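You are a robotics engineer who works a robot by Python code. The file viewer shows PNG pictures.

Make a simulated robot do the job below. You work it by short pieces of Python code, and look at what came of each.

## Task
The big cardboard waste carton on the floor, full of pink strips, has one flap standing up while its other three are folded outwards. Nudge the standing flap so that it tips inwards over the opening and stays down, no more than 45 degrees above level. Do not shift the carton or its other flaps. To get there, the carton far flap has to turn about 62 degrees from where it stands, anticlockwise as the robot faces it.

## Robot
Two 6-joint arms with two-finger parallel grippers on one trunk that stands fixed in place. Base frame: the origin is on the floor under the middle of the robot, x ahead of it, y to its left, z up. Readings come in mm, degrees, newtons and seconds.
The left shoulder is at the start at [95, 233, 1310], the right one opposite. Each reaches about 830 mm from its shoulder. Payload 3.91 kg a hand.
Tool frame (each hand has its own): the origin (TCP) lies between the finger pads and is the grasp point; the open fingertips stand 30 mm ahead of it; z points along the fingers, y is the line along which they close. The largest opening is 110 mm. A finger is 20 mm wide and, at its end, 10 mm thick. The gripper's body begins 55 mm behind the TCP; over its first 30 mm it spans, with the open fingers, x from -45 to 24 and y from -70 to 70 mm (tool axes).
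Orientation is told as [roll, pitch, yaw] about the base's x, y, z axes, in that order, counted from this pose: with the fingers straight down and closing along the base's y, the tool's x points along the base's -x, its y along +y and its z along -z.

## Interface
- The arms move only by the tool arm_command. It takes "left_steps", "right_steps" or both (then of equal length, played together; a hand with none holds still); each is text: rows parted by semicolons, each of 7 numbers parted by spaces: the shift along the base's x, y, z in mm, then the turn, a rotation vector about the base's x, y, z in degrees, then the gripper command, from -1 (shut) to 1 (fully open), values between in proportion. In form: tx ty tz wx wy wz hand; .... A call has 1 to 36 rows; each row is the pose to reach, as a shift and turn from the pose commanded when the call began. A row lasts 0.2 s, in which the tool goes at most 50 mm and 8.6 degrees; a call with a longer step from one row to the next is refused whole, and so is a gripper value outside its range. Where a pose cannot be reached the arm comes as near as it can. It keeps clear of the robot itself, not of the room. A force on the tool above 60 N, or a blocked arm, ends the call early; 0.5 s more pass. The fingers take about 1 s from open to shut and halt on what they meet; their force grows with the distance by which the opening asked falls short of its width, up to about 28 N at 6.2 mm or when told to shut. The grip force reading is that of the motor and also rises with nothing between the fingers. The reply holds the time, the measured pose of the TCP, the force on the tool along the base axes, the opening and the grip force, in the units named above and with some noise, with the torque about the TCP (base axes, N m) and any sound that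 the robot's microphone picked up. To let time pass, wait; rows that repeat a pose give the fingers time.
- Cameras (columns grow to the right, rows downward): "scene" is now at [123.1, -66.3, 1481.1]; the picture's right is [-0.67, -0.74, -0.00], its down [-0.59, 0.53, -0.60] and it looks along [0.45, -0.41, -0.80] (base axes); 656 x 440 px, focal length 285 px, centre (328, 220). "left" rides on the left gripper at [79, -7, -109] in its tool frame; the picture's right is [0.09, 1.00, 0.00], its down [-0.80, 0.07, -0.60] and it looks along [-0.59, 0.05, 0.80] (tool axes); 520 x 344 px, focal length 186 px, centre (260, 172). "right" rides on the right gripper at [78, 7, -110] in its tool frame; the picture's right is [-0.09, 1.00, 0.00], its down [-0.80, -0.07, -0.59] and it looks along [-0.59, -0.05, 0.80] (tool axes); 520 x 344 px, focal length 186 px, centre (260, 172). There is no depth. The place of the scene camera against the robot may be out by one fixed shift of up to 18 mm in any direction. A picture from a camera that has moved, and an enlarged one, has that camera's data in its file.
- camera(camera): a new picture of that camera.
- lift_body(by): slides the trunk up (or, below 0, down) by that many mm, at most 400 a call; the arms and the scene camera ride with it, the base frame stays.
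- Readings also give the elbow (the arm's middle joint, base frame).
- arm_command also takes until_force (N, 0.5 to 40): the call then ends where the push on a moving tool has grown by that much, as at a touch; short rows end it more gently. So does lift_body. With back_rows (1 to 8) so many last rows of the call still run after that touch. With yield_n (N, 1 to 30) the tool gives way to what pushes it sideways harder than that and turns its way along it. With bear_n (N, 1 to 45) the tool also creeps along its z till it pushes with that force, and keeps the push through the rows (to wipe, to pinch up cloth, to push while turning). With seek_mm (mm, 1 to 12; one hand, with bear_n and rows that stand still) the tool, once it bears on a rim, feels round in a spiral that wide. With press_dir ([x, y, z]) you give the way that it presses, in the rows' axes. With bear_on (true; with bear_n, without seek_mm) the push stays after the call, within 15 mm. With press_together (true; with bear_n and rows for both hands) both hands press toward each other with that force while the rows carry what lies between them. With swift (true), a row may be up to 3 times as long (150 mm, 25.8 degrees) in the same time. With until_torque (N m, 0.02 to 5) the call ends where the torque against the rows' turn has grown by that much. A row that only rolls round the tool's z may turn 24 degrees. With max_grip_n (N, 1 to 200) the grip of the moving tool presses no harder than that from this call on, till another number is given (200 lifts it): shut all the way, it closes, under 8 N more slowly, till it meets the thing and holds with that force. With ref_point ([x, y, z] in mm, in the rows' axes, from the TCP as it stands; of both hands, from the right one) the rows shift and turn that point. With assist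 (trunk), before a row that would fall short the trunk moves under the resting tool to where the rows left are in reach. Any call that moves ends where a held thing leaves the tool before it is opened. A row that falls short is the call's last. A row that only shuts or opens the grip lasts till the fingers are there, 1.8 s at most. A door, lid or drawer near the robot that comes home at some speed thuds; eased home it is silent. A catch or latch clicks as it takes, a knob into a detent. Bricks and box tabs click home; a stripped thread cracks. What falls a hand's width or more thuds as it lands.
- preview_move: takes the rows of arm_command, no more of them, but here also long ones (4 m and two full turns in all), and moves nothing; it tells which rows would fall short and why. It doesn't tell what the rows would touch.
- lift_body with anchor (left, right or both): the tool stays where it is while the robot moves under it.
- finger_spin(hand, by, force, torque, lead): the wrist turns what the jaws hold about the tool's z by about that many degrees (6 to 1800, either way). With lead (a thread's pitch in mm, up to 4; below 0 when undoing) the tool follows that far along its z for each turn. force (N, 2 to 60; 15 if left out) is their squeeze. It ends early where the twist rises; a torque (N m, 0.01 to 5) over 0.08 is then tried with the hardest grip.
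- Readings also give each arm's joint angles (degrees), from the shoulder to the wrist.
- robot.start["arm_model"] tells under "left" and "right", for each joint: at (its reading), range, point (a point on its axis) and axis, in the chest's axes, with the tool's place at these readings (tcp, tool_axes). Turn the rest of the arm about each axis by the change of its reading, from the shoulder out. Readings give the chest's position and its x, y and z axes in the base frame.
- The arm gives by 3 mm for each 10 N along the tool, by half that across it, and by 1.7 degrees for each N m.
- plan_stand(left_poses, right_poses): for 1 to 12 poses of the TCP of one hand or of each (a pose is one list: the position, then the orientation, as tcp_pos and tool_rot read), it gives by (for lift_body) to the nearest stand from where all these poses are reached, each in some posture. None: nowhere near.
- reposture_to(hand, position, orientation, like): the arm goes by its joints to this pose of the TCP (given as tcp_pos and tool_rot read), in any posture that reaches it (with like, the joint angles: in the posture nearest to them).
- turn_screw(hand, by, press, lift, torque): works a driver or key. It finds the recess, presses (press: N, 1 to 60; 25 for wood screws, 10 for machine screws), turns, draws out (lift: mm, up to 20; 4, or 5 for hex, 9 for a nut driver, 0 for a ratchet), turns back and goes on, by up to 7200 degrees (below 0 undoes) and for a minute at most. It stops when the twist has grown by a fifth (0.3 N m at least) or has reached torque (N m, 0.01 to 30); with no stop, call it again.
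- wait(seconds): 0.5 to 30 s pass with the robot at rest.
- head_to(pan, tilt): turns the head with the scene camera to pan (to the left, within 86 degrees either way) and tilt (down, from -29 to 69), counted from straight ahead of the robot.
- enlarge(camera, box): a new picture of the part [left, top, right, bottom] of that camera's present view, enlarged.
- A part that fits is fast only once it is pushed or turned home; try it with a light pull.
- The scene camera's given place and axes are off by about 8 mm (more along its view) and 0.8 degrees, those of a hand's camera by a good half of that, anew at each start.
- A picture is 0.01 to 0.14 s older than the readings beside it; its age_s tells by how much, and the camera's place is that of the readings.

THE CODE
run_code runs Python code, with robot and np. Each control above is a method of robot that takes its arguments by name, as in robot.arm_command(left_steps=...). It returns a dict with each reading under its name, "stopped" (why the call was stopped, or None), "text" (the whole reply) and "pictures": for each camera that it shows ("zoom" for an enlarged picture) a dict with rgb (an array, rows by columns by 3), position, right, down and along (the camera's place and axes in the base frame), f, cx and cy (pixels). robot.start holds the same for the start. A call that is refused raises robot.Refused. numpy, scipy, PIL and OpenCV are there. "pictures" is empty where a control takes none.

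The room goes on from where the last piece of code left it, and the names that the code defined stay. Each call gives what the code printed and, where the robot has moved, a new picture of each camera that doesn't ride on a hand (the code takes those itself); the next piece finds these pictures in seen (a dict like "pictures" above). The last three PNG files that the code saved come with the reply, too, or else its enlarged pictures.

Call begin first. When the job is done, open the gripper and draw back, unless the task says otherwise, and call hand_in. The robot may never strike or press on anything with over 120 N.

Request:
begin()

```text
The code runs in /workdir/runs/start0.
clock: 0.0
left_tcp_pos: [618.6, -26.9, 1062.5]
left_tool_rot: [0.0, 0.1, 0.0]
left_force: [0.3, -1.0, -0.2]
left_wrist_torque: [0.04, 0.0, 0.03]
left_opening: 109.9
left_grasp_force: 0.1
left_joint angles: [61.9, -15.6, 0.0, 57.4, -0.8, -115.9, 25.8]
left_elbow: [373.2, 92.1, 1143.3]
right_tcp_pos: [235.2, -693.8, 963.2]
right_tool_rot: [0.0, 0.0, 0.0]
right_force: [0.0, 0.3, 0.3]
right_wrist_torque: [0.02, 0.04, 0.01]
right_opening: 110.0
right_grasp_force: 0.0
right_joint angles: [-50.0, 98.7, 0.0, 82.5, 113.5, -44.5, -26.6]
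right_elbow: [52.7, -579.1, 1359.5]
trunk travel left (down, up): [-796.0, 144.0]
chest position: [4.2, -4.3, 1301.3]
chest axes: [[1.0, 0.0, -0.0034], [0.0, 1.0, 0.0032], [0.0034, -0.0032, 1.0]]
head pan, tilt: [-42.1, 52.6]
at 0 s; pictures: scene
```

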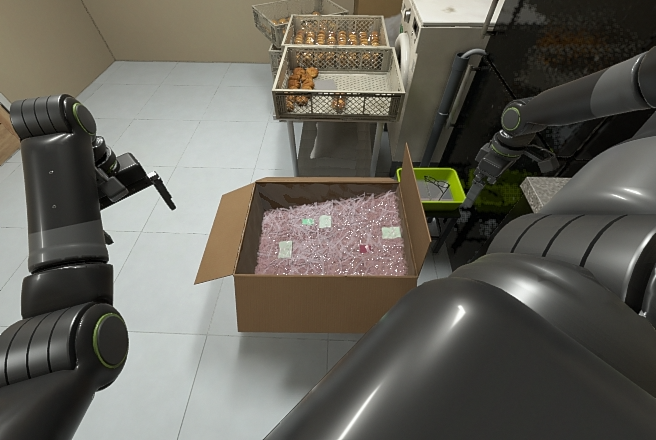

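```python
from PIL import Image
import json
print(robot.start.keys())
print(robot.start['arm_model'])
p=robot.start['pictures']['scene']
print({k:v for k,v in p.items() if k!='rgb'})
z=robot.enlarge(camera='scene',box=[180,120,480,340])
Image.fromarray(z['pictures']['zoom']['rgb']).save('z0.png')
print(z['pictures']['zoom']['rgb'].shape,{k:v for k,v in z['pictures']['zoom'].items() if k!='rgb'})
for c in ['left','right']:
    r=robot.camera(camera=c)
    Image.fromarray(r['pictures'][c]['rgb']).resize((1040,688)).save(c+'.png')
    print({k:v for k,v in r['pictures'][c].items() if k!='rgb'})
    globals()[c+'0']=r['pictures'][c]
```

```text
dict_keys(['stopped', 'text', 'clock', 'left_tcp_pos', 'left_tool_rot', 'left_force', 'left_wrist_torque', 'left_opening', 'left_grasp_force', 'left_joint angles', 'left_elbow', 'right_tcp_pos', 'right_tool_rot', 'right_force', 'right_wrist_torque', 'right_opening', 'right_grasp_force', 'right_joint angles', 'right_elbow', 'trunk travel left (down, up)', 'chest position', 'chest axes', 'head pan, tilt', 'pictures', 'arm_model'])
{'left': {'at': [61.91, -15.59, 0.0, 57.38, -0.77, -115.94, 25.8], 'range': [[-66.0, 170.0], [-23.0, 147.0], [0.0, 0.0], [2.0, 144.0], [-164.0, 164.0], [-115.0, 115.0], [-172.0, 172.0]], 'point': [[75.6, 169.2, -0.1], [90.9, 237.0, 8.6], [171.3, 196.6, -45.5], [368.5, 98.3, -154.5], [451.3, 58.1, -131.2], [610.5, -18.5, -43.5], [610.8, -18.8, -98.5]], 'axis': [[0.0008, -0.9697, -0.2443], [0.4679, -0.2155, 0.8571], [0.0, 0.0, 0.0], [-0.44, -0.8979, 0.0144], [-0.8073, 0.3885, -0.4443], [-0.4347, -0.9006, 0.0025], [-0.0058, 0.0055, 1.0]], 'slides': [False, False, False, False, False, False, False], 'tcp': [611.6, -19.6, -233.5], 'tool_axes': [[-1.0, -0.0007, -0.0058], [-0.0007, 1.0, -0.0055], [0.0058, -0.0055, -1.0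]]}, 'right': {'at': [-50.03, 98.73, 0.0, 82.51, 113.45, -44.46, -26.62], 'range': [[-66.0, 170.0], [-23.0, 147.0], [0.0, 0.0], [2.0, 144.0], [-164.0, 164.0], [-115.0, 115.0], [-172.0, 172.0]], 'point': [[75.6, -160.8, 1.0], [62.3, -229.3, 7.1], [54.4, -332.1, 26.9], [48.8, -575.8, 58.3], [104.1, -624.2, -1.8], [228.2, -687.0, -141.6], [228.5, -687.3, -196.6]], 'axis': [[-0.0008, -0.9681, 0.2505], [-0.6449, 0.192, 0.7397], [0.0, 0.0, 0.0], [0.7605, 0.0658, 0.646], [0.6296, -0.3181, -0.7088], [-0.4484, -0.8938, 0.0028], [0.005, -0.0057, -1.0]], 'slides': [False, False, False, False, False, False, False], 'tcp': [229.2, -688.0, -331.6], 'tool_axes': [[-1.0, 0.0003, -0.005], [0.0004, 1.0, -0.0057], [0.005, -0.0057, -1.0]]}}
{'position': array([ 123.1,  -66.3, 1481.1]), 'right': array([-6.709e-01, -7.415e-01, -1.000e-04]), 'down': array([-0.591 ,  0.5348, -0.6038]), 'along': array([ 0.4478, -0.4051, -0.7971]), 'f': 285.0, 'cx': 328.0, 'cy': 220.0, 'age_s': 0.018}
(440, 656, 3) {'position': array([ 123.1,  -66.3, 1481.1]), 'right': array([-6.709e-01, -7.415e-01, -1.000e-04]), 'down': array([-0.591 ,  0.5348, -0.6038]), 'along': array([ 0.4478, -0.4051, -0.7971]), 'f': 570.1, 'cx': 324.0, 'cy': 200.0, 'age_s': 0.018}
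{'position': array([ 539.9,  -33.6, 1172.4]), 'right': array([-8.910e-02,  9.961e-01,  8.000e-04]), 'down': array([0.8005, 0.0711, 0.595 ]), 'along': array([ 0.5926,  0.0537, -0.8037]), 'f': 186.3, 'cx': 260.0, 'cy': 172.0, 'age_s': 0.028}
{'position': array([ 156.1, -688.5, 1073.7]), 'right': array([8.94e-02, 9.96e-01, 9.00e-04]), 'down': array([ 0.8007, -0.0724,  0.5947]), 'along': array([ 0.5925, -0.0525, -0.8039]), 'f': 186.3, 'cx': 260.0, 'cy': 172.0, 'age_s': 0.02}
at 0 s; pictures: z0.png, left.png, right.png
```

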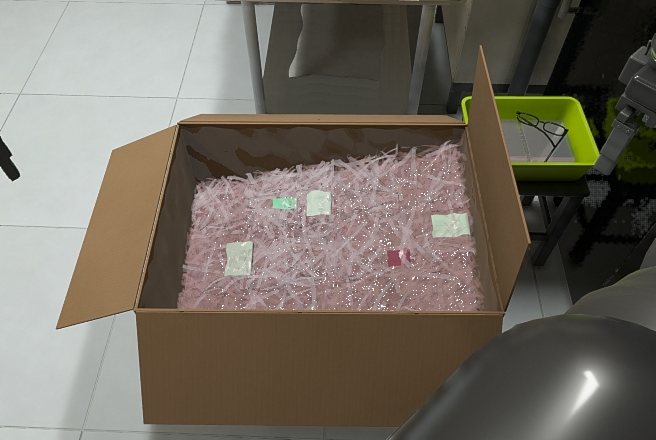

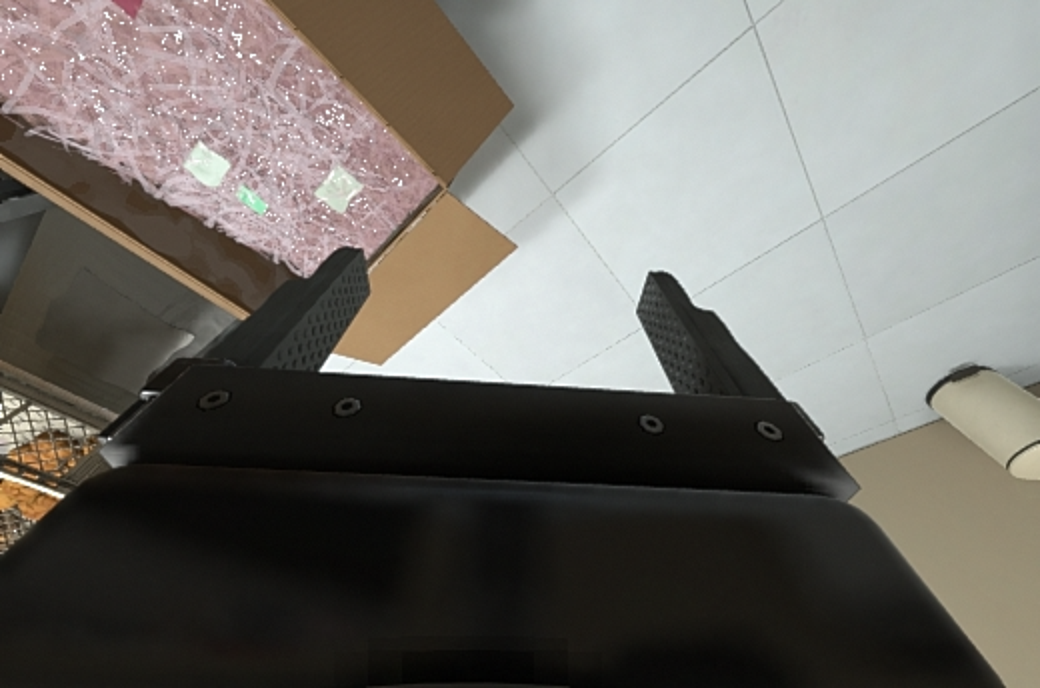

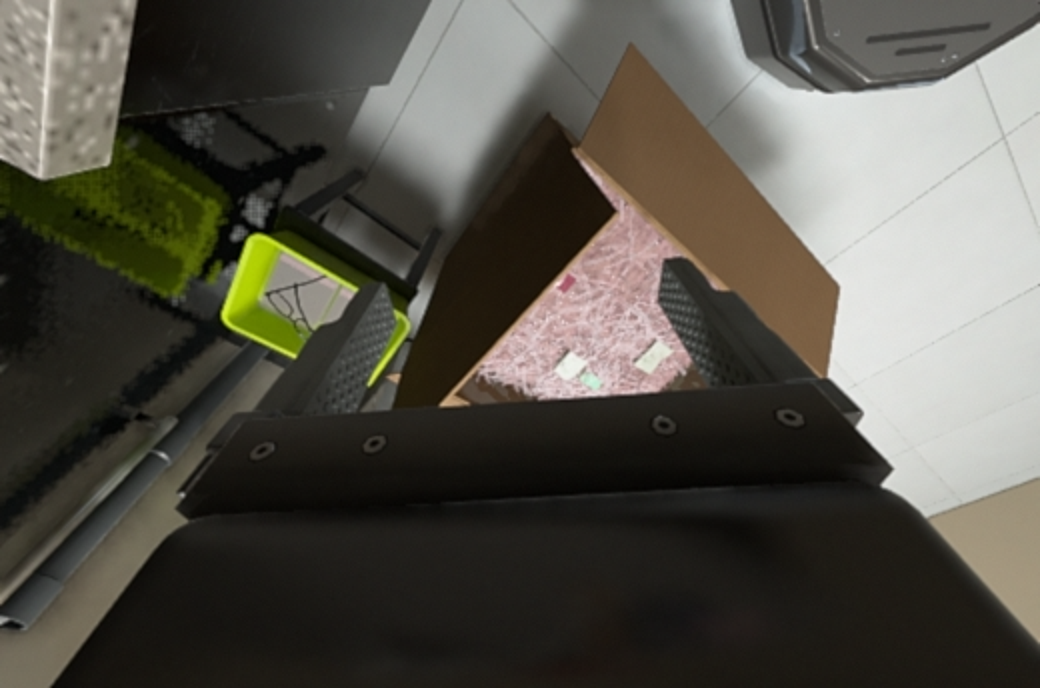

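```python
def ray(p,u,v):
    d=np.array(p['along'])+np.array(p['right'])*(u-p['cx'])/p['f']+np.array(p['down'])*(v-p['cy'])/p['f']
    return np.array(p['position'],float),d/np.linalg.norm(d)
def tri(*rs):
    A=np.zeros((3,3));b=np.zeros(3)
    for o,d in rs:
        M=np.eye(3)-np.outer(d,d);A+=M;b+=M@o
    x=np.linalg.solve(A,b)
    return x.round(1),[round(float(np.linalg.norm(np.cross(x-o,d))),1) for o,d in rs]
def onz(r,z):
    o,d=r;return (o+d*(z-o[2])/d[2]).round(1)
def proj(p,x):
    v=np.array(x)-p['position'];a=v@p['along']
    return (p['cx']+p['f']*(v@p['right'])/a,p['cy']+p['f']*(v@p['down'])/a)
Z0=z['pictures']['zoom']
print('NL',tri(ray(Z0,136,311),ray(left0,445/2,188/2)))
print('Lflap near',tri(ray(Z0,56,328),ray(left0,517/2,246/2)))
print('Lflap far',tri(ray(Z0,112,150),ray(left0,382/2,365/2)))
print('Nflap left',tri(ray(Z0,143,423),ray(left0,514/2,104/2),ray(right0,839/2,288/2)))
print('NR',tri(ray(Z0,503,313),ray(right0,578/2,150/2)))
print('top near',tri(ray(Z0,530,243),ray(right0,617/2,211/2)))
print('top far',tri(ray(Z0,481,46),ray(right0,443/2,404/2)))
print('red',tri(ray(Z0,398,257),ray(right0,566/2,284/2)))
print('green',tri(ray(Z0,284,203),ray(right0,591/2,381/2),ray(left0,251/2,199/2)))
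```

```text
NL (array([ 706.3, -133.7,  524.4]), [8.8, 8.8])
Lflap near (array([833.4,  -3.8, 432.6]), [9.1, 9.1])
Lflap far (array([1124.6, -303.8,  493.2]), [5.6, 5.6])
Nflap left (array([595.3, -32. , 352.5]), [9.3, 7.3, 4.2])
NR (array([ 248.5, -619.7,  527.4]), [0.6, 0.6])
top near (array([ 261.8, -614.6,  750.6]), [0.7, 0.7])
top far (array([ 522.8, -830. ,  783.8]), [58.1, 58.1])
red (array([ 503. , -627.3,  409.9]), [3.0, 3.0])
green (array([ 807.4, -562.7,  369.7]), [9.1, 2.8, 6.8])
at 0 s; pictures: none, as the robot has not moved
```

```python
for n,uv in dict(NL=(136,311),FL=(179,124),FR=(466,125),NR=(503,313)).items(): print(n,onz(ray(Z0,*uv),526))
print(onz(ray(Z0,481,46),751),onz(ray(Z0,530,243),751))
z=robot.enlarge(camera='scene',box=[360,120,560,300])
Z1=z['pictures']['zoom'];Image.fromarray(Z1['rgb']).save('z1.png')
z=robot.enlarge(camera='right',box=[150,10,380,220])
Z2=z['pictures']['zoom'];Image.fromarray(Z2['rgb']).save('z2.png')
print(Z1['rgb'].shape,Z2['rgb'].shape)
```

```text
NL [ 701.6 -125.2  526. ]
FL [1052.4 -449.9  526. ]
FR [ 600.1 -944.8  526. ]
NR [ 248.1 -620.4  526. ]
[ 609.8 -934.3  751. ] [ 262.4 -614.5  751. ]
(440, 656, 3) (344, 520, 3)
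at 0 s; pictures: z1.png, z2.png
```

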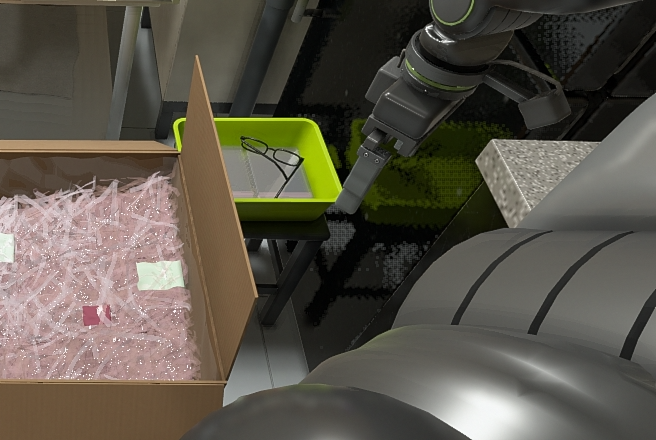

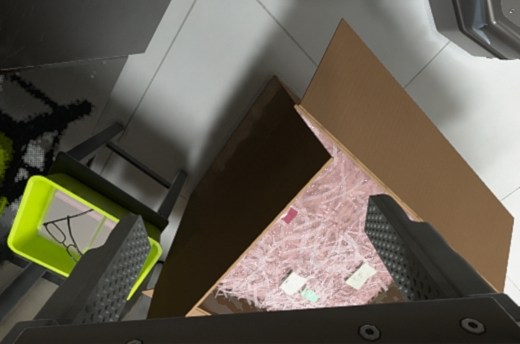

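```python
S0=robot.start['pictures']['scene']
r=robot.head_to(pan=-75,tilt=45)
print(r['text'])
S1=robot.camera(camera='scene')['pictures']['scene']
Image.fromarray(S1['rgb']).resize((1312,880),Image.LANCZOS).save('s1.png')
print('counter',tri(ray(Z1,493,140),ray(right0,43/2,178/2)),tri(ray(Z1,476,160),ray(right0,112/2,165/2)))
print('bin',tri(ray(Z1,312,121),ray(right0,222/2,320/2)),tri(ray(Z1,340,198),ray(right0,250/2,235/2)))
```

```text
clock: 1.4
left_tcp_pos: [618.8, -26.8, 1062.6]
left_tool_rot: [0.0, 0.1, 0.0]
left_force: [0.7, -0.2, 0.7]
left_wrist_torque: [0.02, -0.01, -0.02]
left_opening: 109.9
left_grasp_force: 0.1
left_joint angles: [62.0, -15.6, 0.0, 57.2, -0.7, -116.0, 25.8]
left_elbow: [374.5, 96.6, 1146.9]
right_tcp_pos: [235.6, -693.7, 963.0]
right_tool_rot: [0.1, 0.1, 0.0]
right_force: [-0.5, 0.6, -0.2]
right_wrist_torque: [-0.01, 0.0, 0.0]
right_opening: 110.0
right_grasp_force: 0.0
right_joint angles: [-49.4, 98.3, 0.0, 82.4, 112.8, -45.1, -26.3]
right_elbow: [52.6, -579.1, 1357.3]
trunk travel left (down, up): [-796.0, 144.0]
chest position: [4.2, -4.3, 1301.3]
chest axes: [[1.0, 0.0, -0.0034], [0.0, 1.0, 0.0032], [0.0034, -0.0032, 1.0]]
head pan, tilt: [-75.0, 45.0]
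counter (array([ 180.5, -941.2,  865.2]), [0.8, 0.8]) (array([ 180.8, -927.7,  838.5]), [1.0, 1.0])
bin (array([  523.4, -1350. ,   410.9]), [2.0, 2.0]) (array([  360.5, -1213.3,   391.6]), [0.1, 0.1])
at 1 s; pictures: scene, s1.png
```

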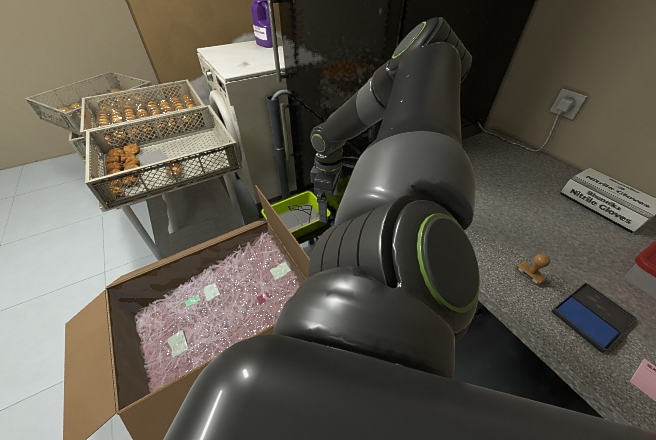

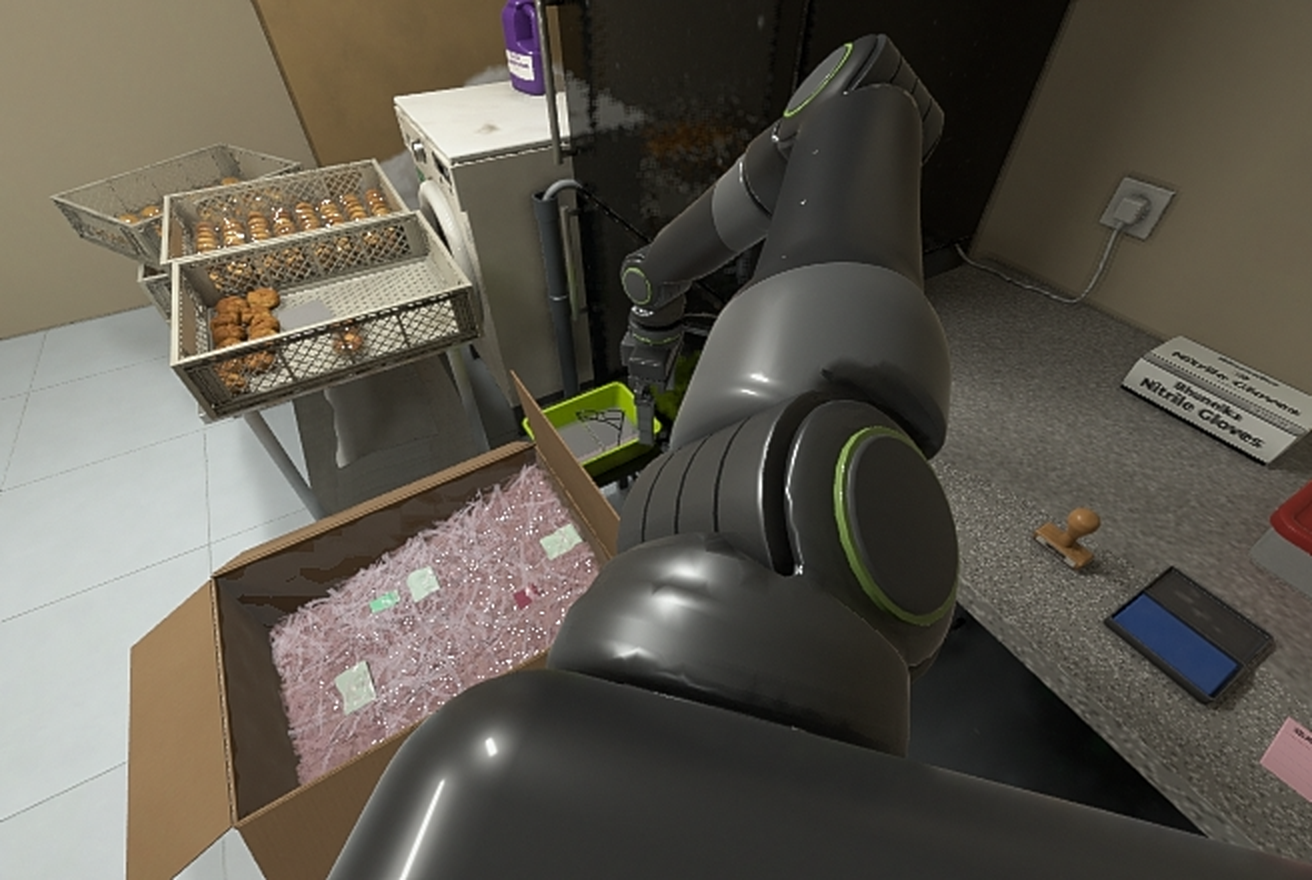

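```python
from scipy.spatial.transform import Rotation as Rot
O=np.array([248.3,-620.2,526.5]);h=np.array([600.1-248.1,-944.8+620.4,0]);h/=np.linalg.norm(h);n=np.array([-h[1],h[0],0]);up=np.array([0,0,1.])
yaw=np.degrees(np.arctan2(h[1],h[0]));print(h,n,yaw)
def W(a,b,zz): return O+a*h+b*n+np.array([0,0,zz-O[2]])
def C(x): d=np.array(x)-O;return np.array([d@h,d@n,x[2]]).round(1)
poses=[list(W(230,b,zz))+[0,0,yaw] for b,zz in [(-50,850),(-50,735),(50,730),(130,680),(170,600),(180,540)]]
print(np.round(poses))
print(robot.plan_stand(right_poses=[[float(x) for x in p] for p in poses])['text'])
cur=np.array(r['right_tcp_pos'])
d=W(200,-55,963)-cur
print(robot.preview_move(right_steps=f"{d[0]} {d[1]} {d[2]} 0 0 {yaw} -1")['text'])
```

```text
[ 0.73534783 -0.67768988  0.        ] [0.67768988 0.73534783 0.        ] -42.663384476424575
[[ 384. -813.  850.    0.    0.  -43.]
 [ 384. -813.  735.    0.    0.  -43.]
 [ 451. -739.  730.    0.    0.  -43.]
 [ 506. -680.  680.    0.    0.  -43.]
 [ 533. -651.  600.    0.    0.  -43.]
 [ 539. -644.  540.    0.    0.  -43.]]
by: None
every row is in reach
at 1 s; pictures: scene
```

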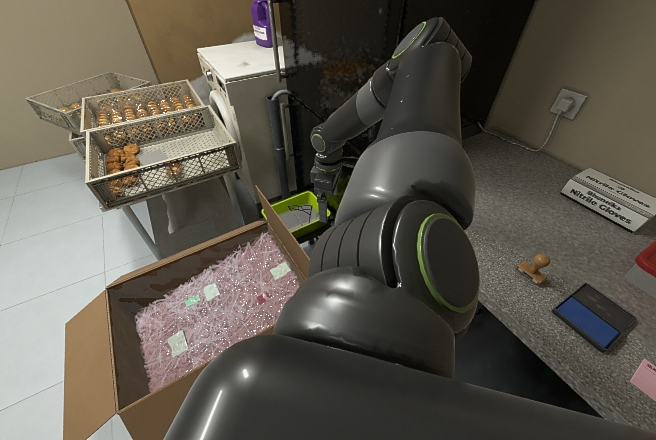

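```python
def ps(poses): return robot.plan_stand(right_poses=[[float(x) for x in p] for p in poses])['text']
for a in [230,180,130]:
    poses=[list(W(a,b,zz))+[0,0,yaw] for b,zz in [(-50,800),(-50,735),(50,730),(130,680),(170,600),(180,550)]]
    print(a,ps(poses),[ps([p]) for p in poses])
```

```text
230 by: None ['by: None', 'by: None', 'by: None', 'by: None', 'by: None', 'by: None']
180 by: None ['by: None', 'by: None', 'by: -400.0', 'by: -400.0', 'by: -500.0', 'by: -500.0']
130 by: -300.0 ['by: -300.0', 'by: -300.0', 'by: -400.0', 'by: -400.0', 'by: -500.0', 'by: -500.0']
at 1 s; pictures: scene
```

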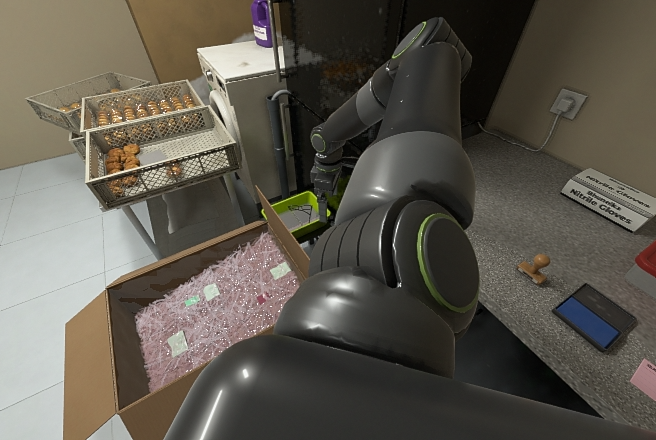

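```python
for a,pt in [(200,-20),(170,-20),(170,-15),(150,-15),(200,-25)]:
    poses=[list(W(a,b,zz))+[0,pt,yaw] for b,zz in [(-50,800),(-50,735),(50,730),(130,680),(170,600),(180,550)]]
    print(a,pt,ps(poses),[ps([p]) for p in poses])
```

```text
200 -20 by: -300.0 ['by: -300.0', 'by: -400.0', 'by: -400.0', 'by: -400.0', 'by: -500.0', 'by: -500.0']
170 -20 by: None ['by: -200.0', 'by: -300.0', 'by: -300.0', 'by: -400.0', 'by: -400.0', 'by: -500.0']
170 -15 by: None ['by: -200.0', 'by: -300.0', 'by: -400.0', 'by: -400.0', 'by: -500.0', 'by: -500.0']
150 -15 by: None ['by: -200.0', 'by: -300.0', 'by: -300.0', 'by: -300.0', 'by: -400.0', 'by: -500.0']
200 -25 by: -300.0 ['by: -300.0', 'by: -300.0', 'by: -400.0', 'by: -400.0', 'by: -500.0', 'by: -600.0']
at 1 s; pictures: scene
```

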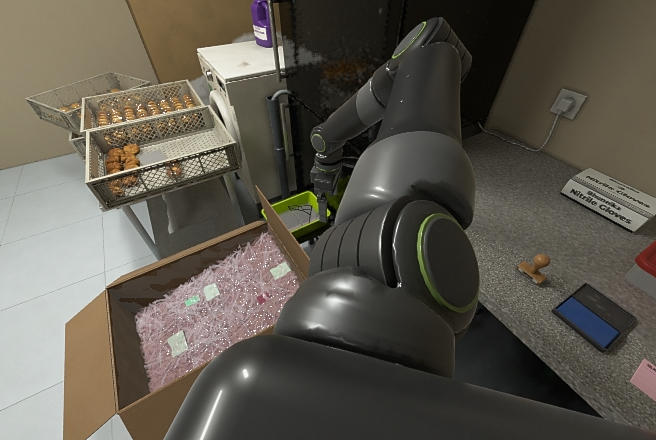

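```python
def Rm(rpy): return Rot.from_euler('xyz',rpy,degrees=True)
state={'r':r}
def rows_to(pos,rpy,grip,step=35,astep=6):
    s=state['r'];p0=np.array(s['right_tcp_pos']);R0=Rm(s['right_tool_rot'])
    d=np.array(pos)-p0;w=np.degrees((Rm(rpy)*R0.inv()).as_rotvec()) if rpy is not None else np.zeros(3)
    N=int(max(1,np.ceil(np.linalg.norm(d)/step),np.ceil(np.linalg.norm(w)/astep)))
    return '; '.join(' '.join(f'{x:.2f}' for x in list(d*k/N)+list(w*k/N)+[grip]) for k in range(1,N+1))
def rep(s):
    state['r']=s
    f=np.array(s['right_force'])
    print('stop',s['stopped'],'| C',C(s['right_tcp_pos']),'rot',s['right_tool_rot'],'F(h,n,z)',np.round([f@h,f@n,f[2]],1),'open',s['right_opening'],'J',s['right_joint angles'],'elbowC',C(s['right_elbow']),'chest',s['chest position'])
    for l in s['text'].split('\n'):
        if 'sound' in l or 'short' in l or 'hear' in l: print(l)
def go(pos,rpy,grip=-1,step=35,astep=6,**k):
    s=robot.arm_command(right_steps=rows_to(pos,rpy,grip,step,astep),**k);rep(s);return s
def snap(c,name=None,sc=2):
    p=robot.camera(camera=c)['pictures'][c];im=Image.fromarray(p['rgb']);im.resize((im.width*sc,im.height*sc),Image.LANCZOS).save((name or c)+'.png');return p
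RP=[0,-20,yaw]
rows=rows_to(W(190,-60,1080),RP,-1)
print(robot.preview_move(right_steps=rows)['text'])
s=go(W(190,-60,1080),RP)
s=robot.head_to(pan=-42,tilt=50);rep(s)
R1=snap('right')
```

```text
right hand would fall short: row 3, 4, 5 (row 3: the arm can't take that pose from this posture; short by 24.0 mm and 6.0 degrees; another posture of the arm reaches the last pose; with assist the robot looks for a place from which the rows are in reach)
stop None | C [ 80.8 -61.8 990.3] rot [-1.6, -4.8, -10.6] F(h,n,z) [-0.7 -0.5  0.5] open 0.1 J [-53.8, 105.0, 0.0, 78.1, 126.4, -39.3, -24.1] elbowC [-153.5  -80.8 1381. ] chest [4.7, -4.2, 1301.0]
right hand out of reach, approached as far as the arm can: row 3 (row 3: the arm can't take that pose from this posture; short by 24.0 mm and 6.0 degrees)
stop None | C [ 80.  -62.6 990.5] rot [-1.6, -4.8, -10.6] F(h,n,z) [ 0.7 -0.2 -1.2] open 0.1 J [-53.8, 104.9, 0.0, 78.0, 126.4, -39.3, -24.1] elbowC [-154.2  -79.  1379.9] chest [4.4, -4.3, 1301.1]
at 5 s; pictures: scene, right.png
```

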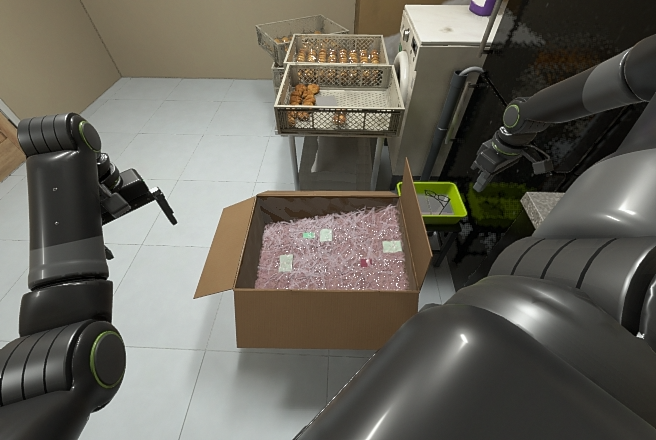

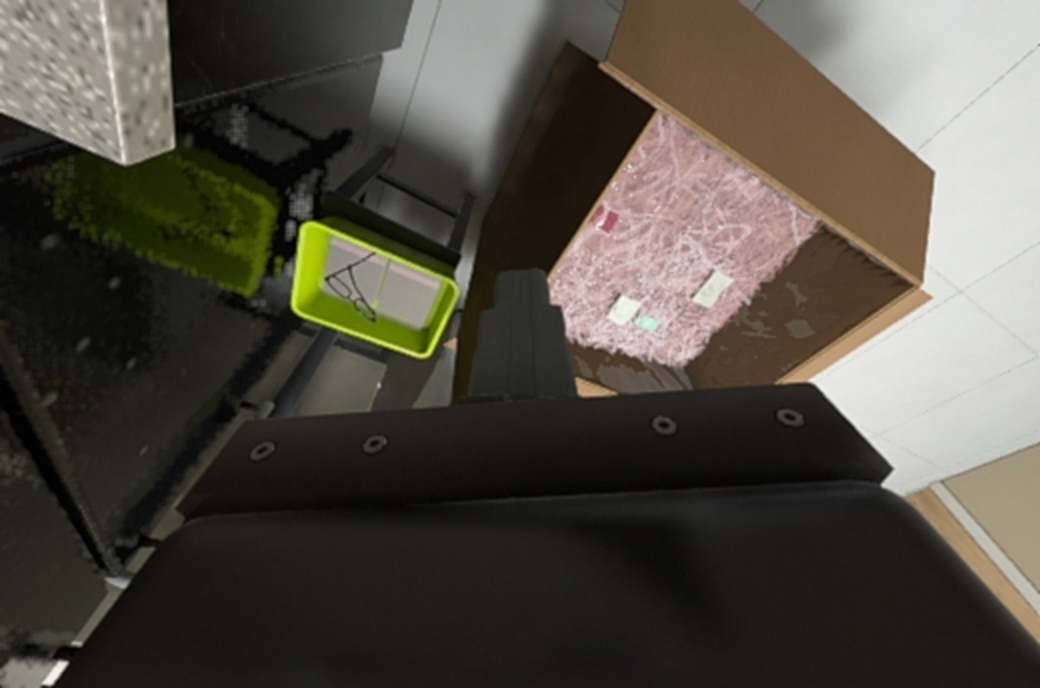

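```python
from scipy.optimize import least_squares
M=robot.start['arm_model']['right']
at=np.array(M['at']);rg=np.array(M['range']);PT=np.array(M['point']);AX=np.array(M['axis'])
def fk(q,chest=np.array([4.2,-4.3,1301.3]),CA=np.array(robot.start['chest axes']).T):
    R=np.eye(3);t=np.zeros(3);pts=[]
    for i in range(7):
        pts.append(R@PT[i]+t)
        if i==2: continue
        Ri=Rot.from_rotvec(AX[i]/np.linalg.norm(AX[i])*np.radians(q[i]-at[i])).as_matrix()
        t=t+R@(PT[i]-Ri@PT[i]);R=R@Ri
    return chest+CA@(R@np.array(M['tcp'])+t),CA@R@np.array(M['tool_axes']).T,[chest+CA@p for p in pts]
print(fk(state['r']['right_joint angles'])[0],state['r']['right_tcp_pos'])
REF=np.diag([-1,1,-1.])
idx=[0,1,3,4,5,6]
def ik(pos,rpy,cz,q0):
    Rt=Rm(rpy).as_matrix()@REF;ch=np.array([4.2,-4.3,cz])
    def full(x): q=np.zeros(7);q[idx]=x;return q
    def f(x):
        p,R,_=fk(full(x),ch);return np.r_[p-pos,200*Rot.from_matrix(R@Rt.T).as_rotvec()]
    x0=np.clip(np.array(q0)[idx],rg[idx,0]+.1,rg[idx,1]-.1)
    s=least_squares(f,x0,bounds=(rg[idx,0],rg[idx,1]))
    return full(s.x),np.linalg.norm(s.fun)
rng=np.random.default_rng(0)
def allik(pos,rpy,cz,N=30):
    out=[]
    for i in range(N):
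        q,e=ik(pos,rpy,cz,rng.uniform(rg[:,0],rg[:,1]))
        if e<1 and not any(np.abs(q-o).max()<3 for o in out): out.append(q)
    return out
for cz in [1101,1001,901]:
  for b,zz in [(-55,735),(170,590)]:
    print(cz,b,zz)
    for q in allik(W(180,b,zz),RP,cz): print('   ',q.round(),C(fk(q,np.array([4.2,-4.3,cz]))[2][3]))
```

```text
[ 261.46484955 -717.75773272  993.8247703 ] [264.7, -720.4, 990.5]
1101 -55 735
    [  -7.   72.    0.   58. -105.   55. -169.] [-163.2  -80.4  993.8]
    [ -7.  72.   0.  58.  75. -55.  11.] [-163.3  -80.5  993.8]
1101 170 590
    [ 17.  41.   0.  50.  32. -57.  24.] [-148.6   83.3  855.3]
    [  17.   41.    0.   50. -148.   57. -156.] [-148.6   83.3  855.4]
1001 -55 735
    [-19.  89.   0.  67.  92. -54.  16.] [-160.1  -99.9  996.3]
    [ -19.   89.    0.   67.  -88.   54. -164.] [-160.1  -99.9  996.2]
1001 170 590
    [ 13.  49.   0.  70.  38. -72.  32.] [-142.1   35.2  785.6]
    [  13.   49.    0.   70. -142.   72. -148.] [-142.    35.2  785.6]
901 -55 735
901 170 590
    [  14.   59.    0.   81. -134.   83. -142.] [-122.2    5.2  735.4]
    [ 14.  59.   0.  81.  46. -83.  38.] [-122.2    5.1  735.4]
at 5 s; pictures: none, as the robot has not moved
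```

```python
for b,zz in [(-60,750),(-60,725),(50,730),(130,680),(170,590),(185,550),(185,520),(150,720)]:
    q,e=ik(W(180,b,zz),RP,1091,[0,70,0,60,70,-55,15]);print(b,zz,q.round(),round(e,1))
def safe_go(pos,rpy,**k):
    t=robot.preview_move(right_steps=rows_to(pos,rpy,-1,k.get('step',35),k.get('astep',6)))['text'];print(t)
    if 'every row is in reach' in t: return go(pos,rpy,**k)
s=safe_go(W(180,-60,940),RP)
if s:
    s=robot.lift_body(by=-100);rep(s)
    R2=snap('right')
```

```text
-60 750 [-10.  76.   0.  60.  79. -55.  12.] 0.0
-60 725 [ -7.  72.   0.  57.  76. -55.  10.] 0.0
50 730 [ -0.  67.   0.  71.  59. -65.  28.] 0.0
130 680 [  9.  53.   0.  69.  43. -69.  30.] 0.0
170 590 [ 16.  41.   0.  52.  33. -59.  25.] 0.0
185 550 [ 21.  37.   0.  40.  30. -51.  22.] 0.0
185 520 [ 26.  35.   0.  26.  31. -43.  16.] 0.0
150 720 [ 11.  56.   0.  75.  43. -75.  34.] 0.0
every row is in reach
stop None | C [175.  -57.7 943.5] rot [-0.1, -19.9, -42.4] F(h,n,z) [0.6 0.1 0.3] open 0.1 J [-12.2, 75.6, 0.0, 62.2, 78.2, -53.3, 13.4] elbowC [-168.7  -91.1 1212.1] chest [4.3, -4.3, 1301.1]
stop None | C [175.5 -59.  844.4] rot [-0.1, -19.8, -42.4] F(h,n,z) [ 0.9  0.1 -0.1] open 0.1 J [-11.7, 75.2, 0.0, 61.6, 77.9, -53.5, 12.9] elbowC [-169.6  -93.1 1111.4] chest [4.1, -3.4, 1201.3]
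at 9 s; pictures: scene, right.png
```

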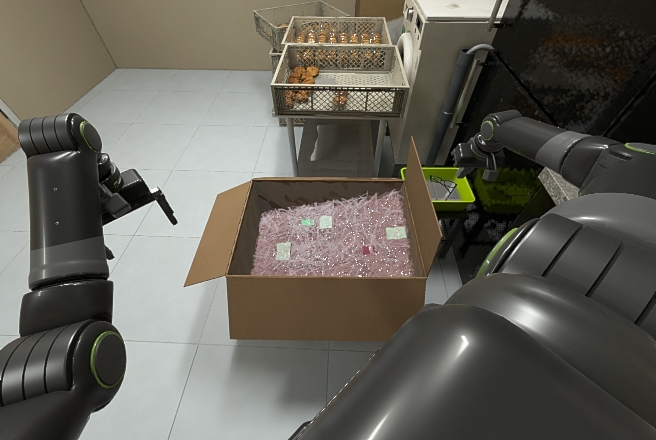

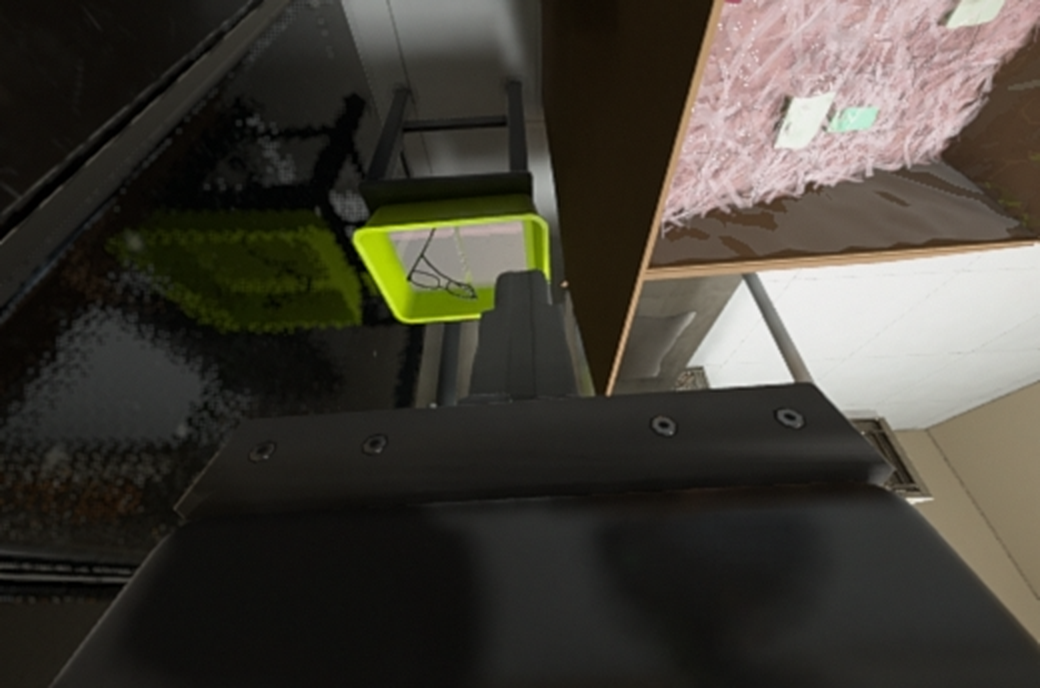

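```python
for uv in [(718,0),(610,395)]: print(C(onz(ray(R2,uv[0]/2,uv[1]/2),751)))
S2=seen['scene']
s=robot.lift_body(by=-105,until_force=4);rep(s)
R3=snap('right')
z=robot.enlarge(camera='scene',box=[300,80,560,300]);Z3=z['pictures']['zoom'];Image.fromarray(Z3['rgb']).save('z3.png')
```

```text
[112.1  16.4 751. ]
[424.7  16.6 751. ]
stop None | C [175.7 -59.8 737.9] rot [-0.1, -19.8, -42.4] F(h,n,z) [ 0.8 -0.1 -0.3] open 0.1 J [-12.0, 75.5, 0.0, 61.9, 78.1, -53.5, 13.2] elbowC [-168.2  -95.3 1009.1] chest [5.5, -3.0, 1094.7]
at 16 s; pictures: scene, right.png, z3.png
```

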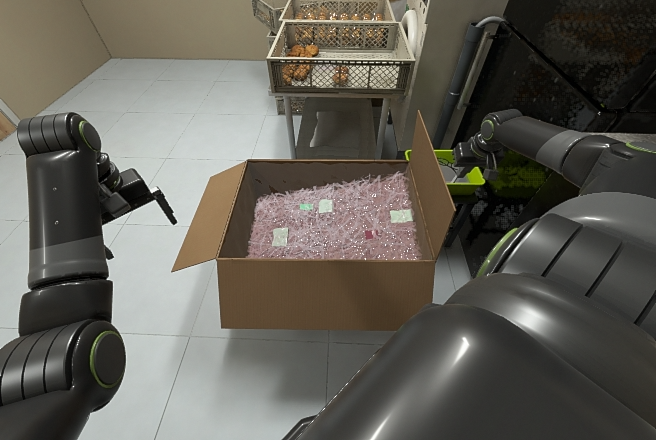

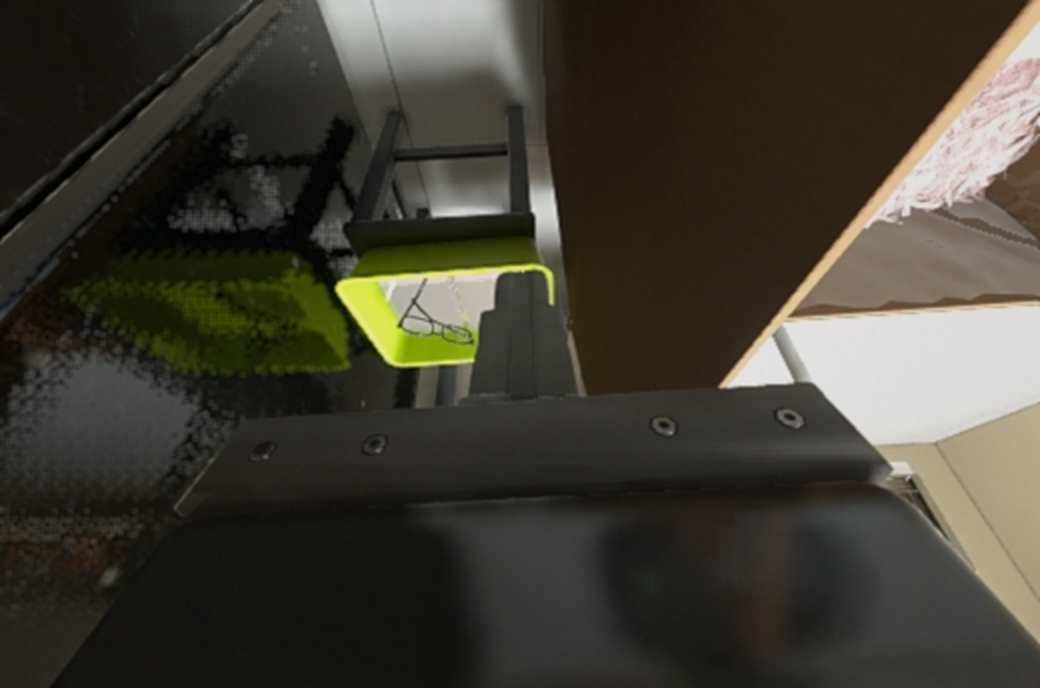

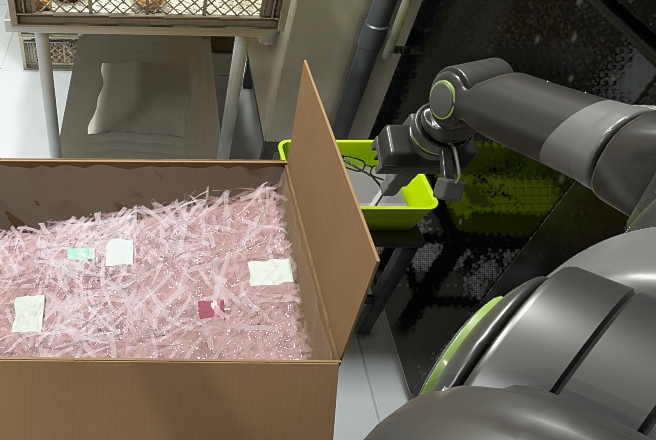

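```python
def plane(p,a,b):
    o,d1=ray(p,*a);_,d2=ray(p,*b);m=np.cross(d1,d2);return o,m/np.linalg.norm(m)
o,m=plane(R2,(359,0),(305,197.5))
for uv in [(1036,3),(724,386)]:
    o2,d=ray(R3,uv[0]/2,uv[1]/2);t=(o-o2)@m/(d@m);print(C(o2+t*d))
S3=seen['scene']
s=go(W(176,0,738),RP,step=10,until_force=5)
s=robot.wait(seconds=0.6);rep(s)
if not s['stopped']:
    s=go(W(176,45,735),RP,step=8,until_force=6)
    s=robot.wait(seconds=0.8);rep(s)
R4=snap('right')
z=robot.enlarge(camera='scene',box=[300,80,560,300]);Z4=z['pictures']['zoom'];Image.fromarray(Z4['rgb']).save('z4.png')
```

```text
[ 85.   15.7 752.9]
[193.4  15.6 753.2]
stop None | C [1.764e+02 7.000e-01 7.376e+02] rot [-0.1, -20.2, -43.0] F(h,n,z) [ 1.  -1.1 -0.2] open 0.1 J [-8.1, 72.8, 0.0, 70.1, 67.7, -58.1, 24.9] elbowC [-162.3  -85.   990.2] chest [5.7, -3.0, 1094.7]
stop None | C [1.764e+02 7.000e-01 7.375e+02] rot [-0.1, -20.2, -43.0] F(h,n,z) [-0.  -0.7 -0.3] open 0.1 J [-8.1, 72.8, 0.0, 70.1, 67.7, -58.1, 24.8] elbowC [-162.3  -85.   990.2] chest [5.6, -3.0, 1094.7]
stop None | C [174.3  44.2 735.1] rot [-0.2, -20.0, -42.6] F(h,n,z) [-0.2 -0.7 -1.2] open 0.1 J [-3.6, 69.1, 0.0, 74.2, 60.5, -63.3, 30.0] elbowC [-160.6  -67.   968. ] chest [5.9, -3.1, 1094.7]
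stop None | C [174.3  44.3 735.2] rot [-0.1, -20.0, -42.6] F(h,n,z) [-0.5 -0.6  0.6] open 0.1 J [-3.6, 69.1, 0.0, 74.2, 60.6, -63.2, 29.9] elbowC [-159.   -65.3  970.6] chest [5.8, -3.0, 1094.7]
at 22 s; pictures: scene, right.png, z4.png
```

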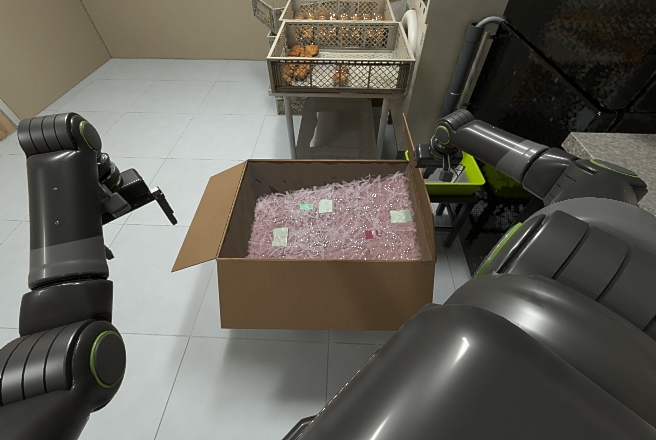

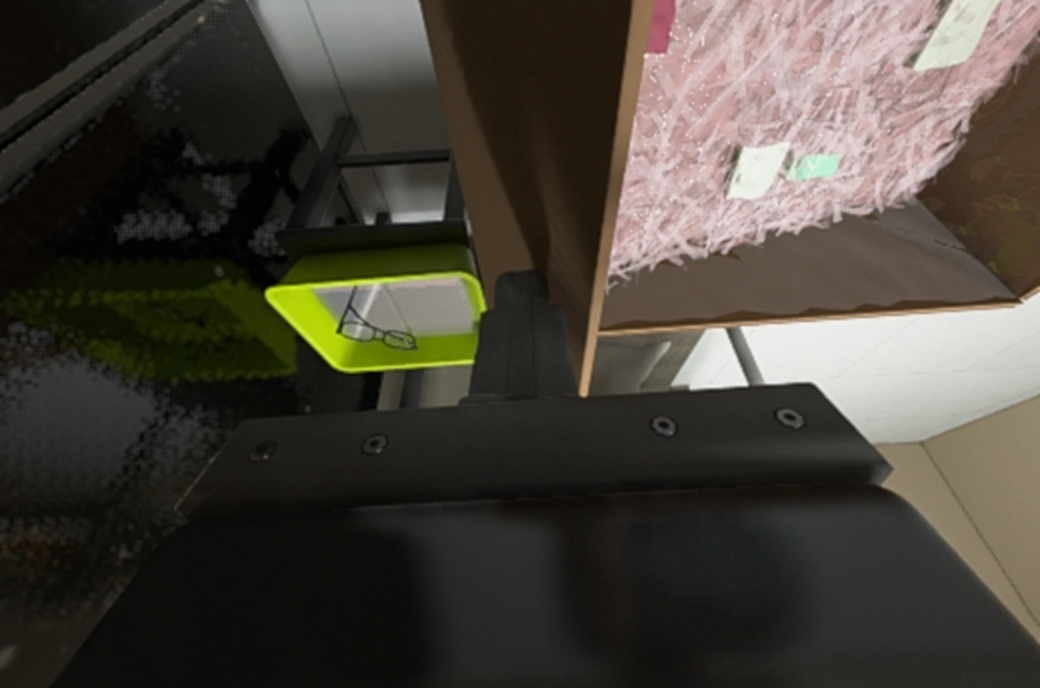

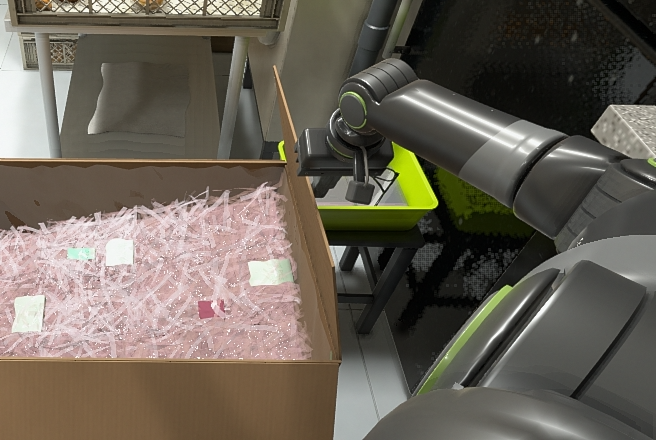

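```python
def arc_pos(th,r=186,a=176):
    t=np.radians(th);return W(a,r*np.cos(t)-10,526.5+r*np.sin(t)+31)
def arc(ths,**k):
    s=state['r'];p0=np.array(s['right_tcp_pos'])
    rows='; '.join(' '.join(f'{x:.2f}' for x in list(arc_pos(t)-p0)+[0,0,0,-1]) for t in ths)
    t=robot.preview_move(right_steps=rows)['text'];print(t)
    if 'every row is in reach' not in t: return
    s=robot.arm_command(right_steps=rows,**k);rep(s);return s
s=arc(np.linspace(71,45,11),until_force=5)
s=robot.wait(seconds=1);rep(s)
R5=snap('right')
z=robot.enlarge(camera='scene',box=[300,80,560,300]);Z5=z['pictures']['zoom'];Image.fromarray(Z5['rgb']).save('z5.png')
```

```text
every row is in reach
stop None | C [177.2 121.8 689.4] rot [-0.2, -20.0, -42.6] F(h,n,z) [-0.1 -1.8  0.8] open 0.1 J [6.6, 55.6, 0.0, 72.3, 44.6, -68.9, 32.1] elbowC [-151.1   -9.1  901.5] chest [5.3, -4.4, 1096.1]
stop None | C [177.2 121.9 689.3] rot [-0.2, -20.0, -42.6] F(h,n,z) [-1.1 -2.1  0.7] open 0.1 J [6.6, 55.6, 0.0, 72.4, 44.6, -69.0, 32.1] elbowC [-151.1   -9.1  901.5] chest [5.3, -4.7, 1096.1]
at 27 s; pictures: scene, right.png, z5.png
```

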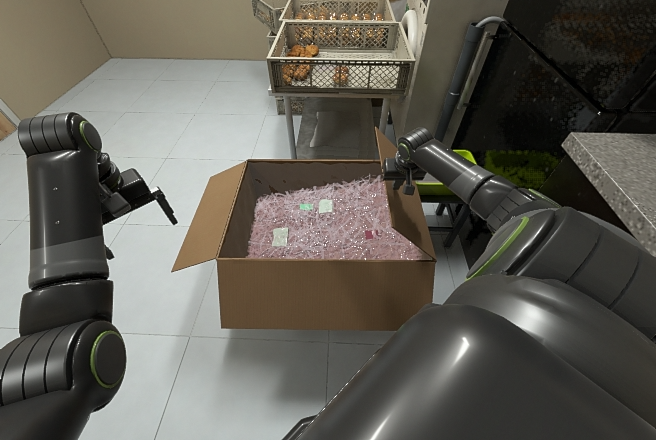

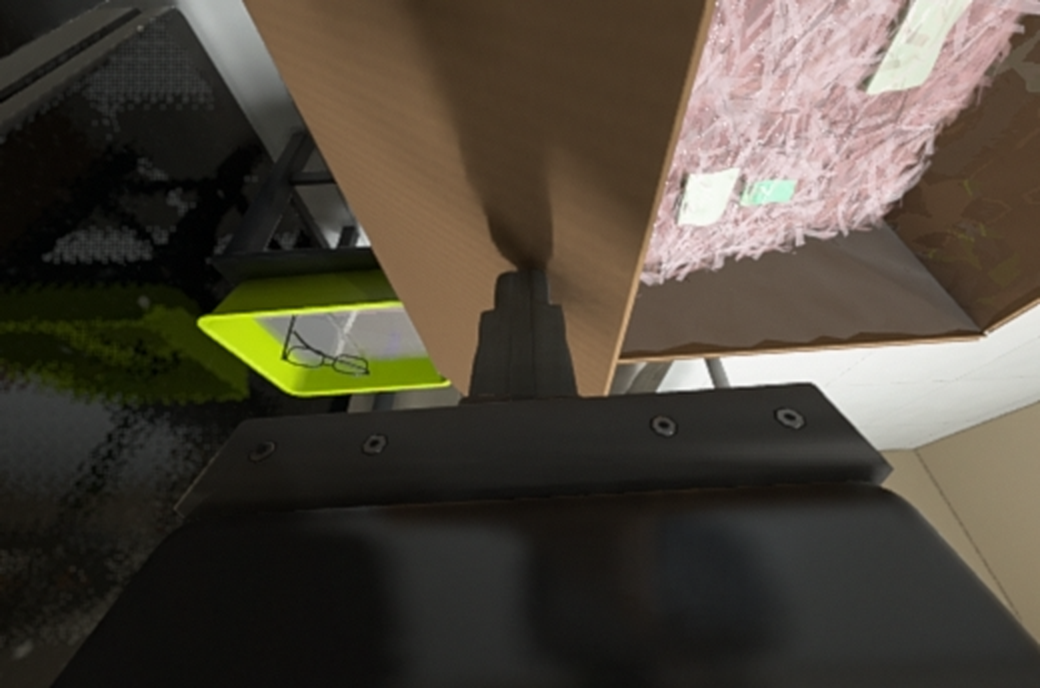

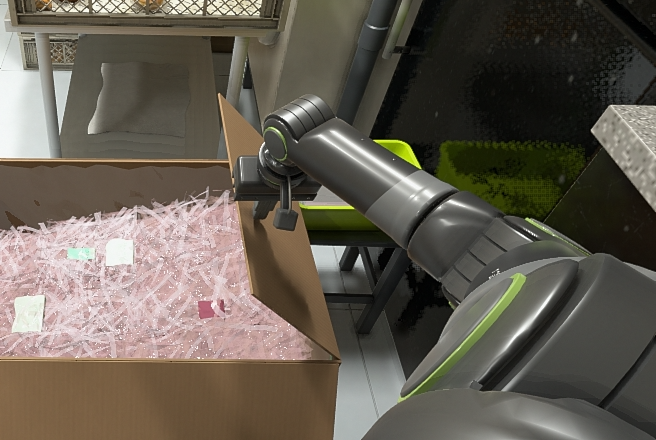

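```python
s=arc(np.linspace(42.5,20,10),until_force=5)
s=robot.wait(seconds=1.5);rep(s)
R6=snap('right')
def zoomflap(name):
    z=robot.enlarge(camera='scene',box=[300,80,560,300]);Z=z['pictures']['zoom'];Image.fromarray(Z['rgb']).save(name+'.png');return Z
Z6=zoomflap('z6')
def ang(Z,uv,a):
    o,d=ray(Z,*uv);t=(a-(o-O)@h)/(d@h);c=C(o+t*d);return c,round(np.degrees(np.arctan2(c[2]-526.5,c[1])),1),round(np.hypot(c[2]-526.5,c[1]))
print(ang(Z3,(378,262),3),ang(Z3,(305,60),476),ang(Z5,(252,294),3),ang(Z5,(219,93),476),ang(Z5,(340,360),0))
```

```text
every row is in reach
stop None | C [175.7 164.5 622.5] rot [0.0, -20.1, -42.6] F(h,n,z) [-0.  -0.7  2.3] open 0.1 J [12.3, 44.7, 0.0, 62.5, 34.4, -64.2, 29.4] elbowC [-154.6   48.1  859.5] chest [5.4, -4.1, 1096.1]
stop None | C [175.7 164.5 622.4] rot [-0.1, -19.9, -42.6] F(h,n,z) [-0.6 -0.3  0.6] open 0.1 J [12.3, 44.7, 0.0, 62.5, 34.5, -64.2, 29.3] elbowC [-154.6   48.1  859.5] chest [5.5, -4.1, 1096.1]
(array([  3. ,  16.7, 754.5]), np.float64(85.8), 229) (array([476. ,  16.5, 755. ]), np.float64(85.9), 229) (array([  3. , 160.2, 688.8]), np.float64(45.4), 228) (array([476. , 159.2, 688.7]), np.float64(45.5), 227) (array([ 0.000e+00, -4.000e-01,  5.326e+02]), np.float64(93.8), 6)
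at 32 s; pictures: scene, right.png, z6.png
```

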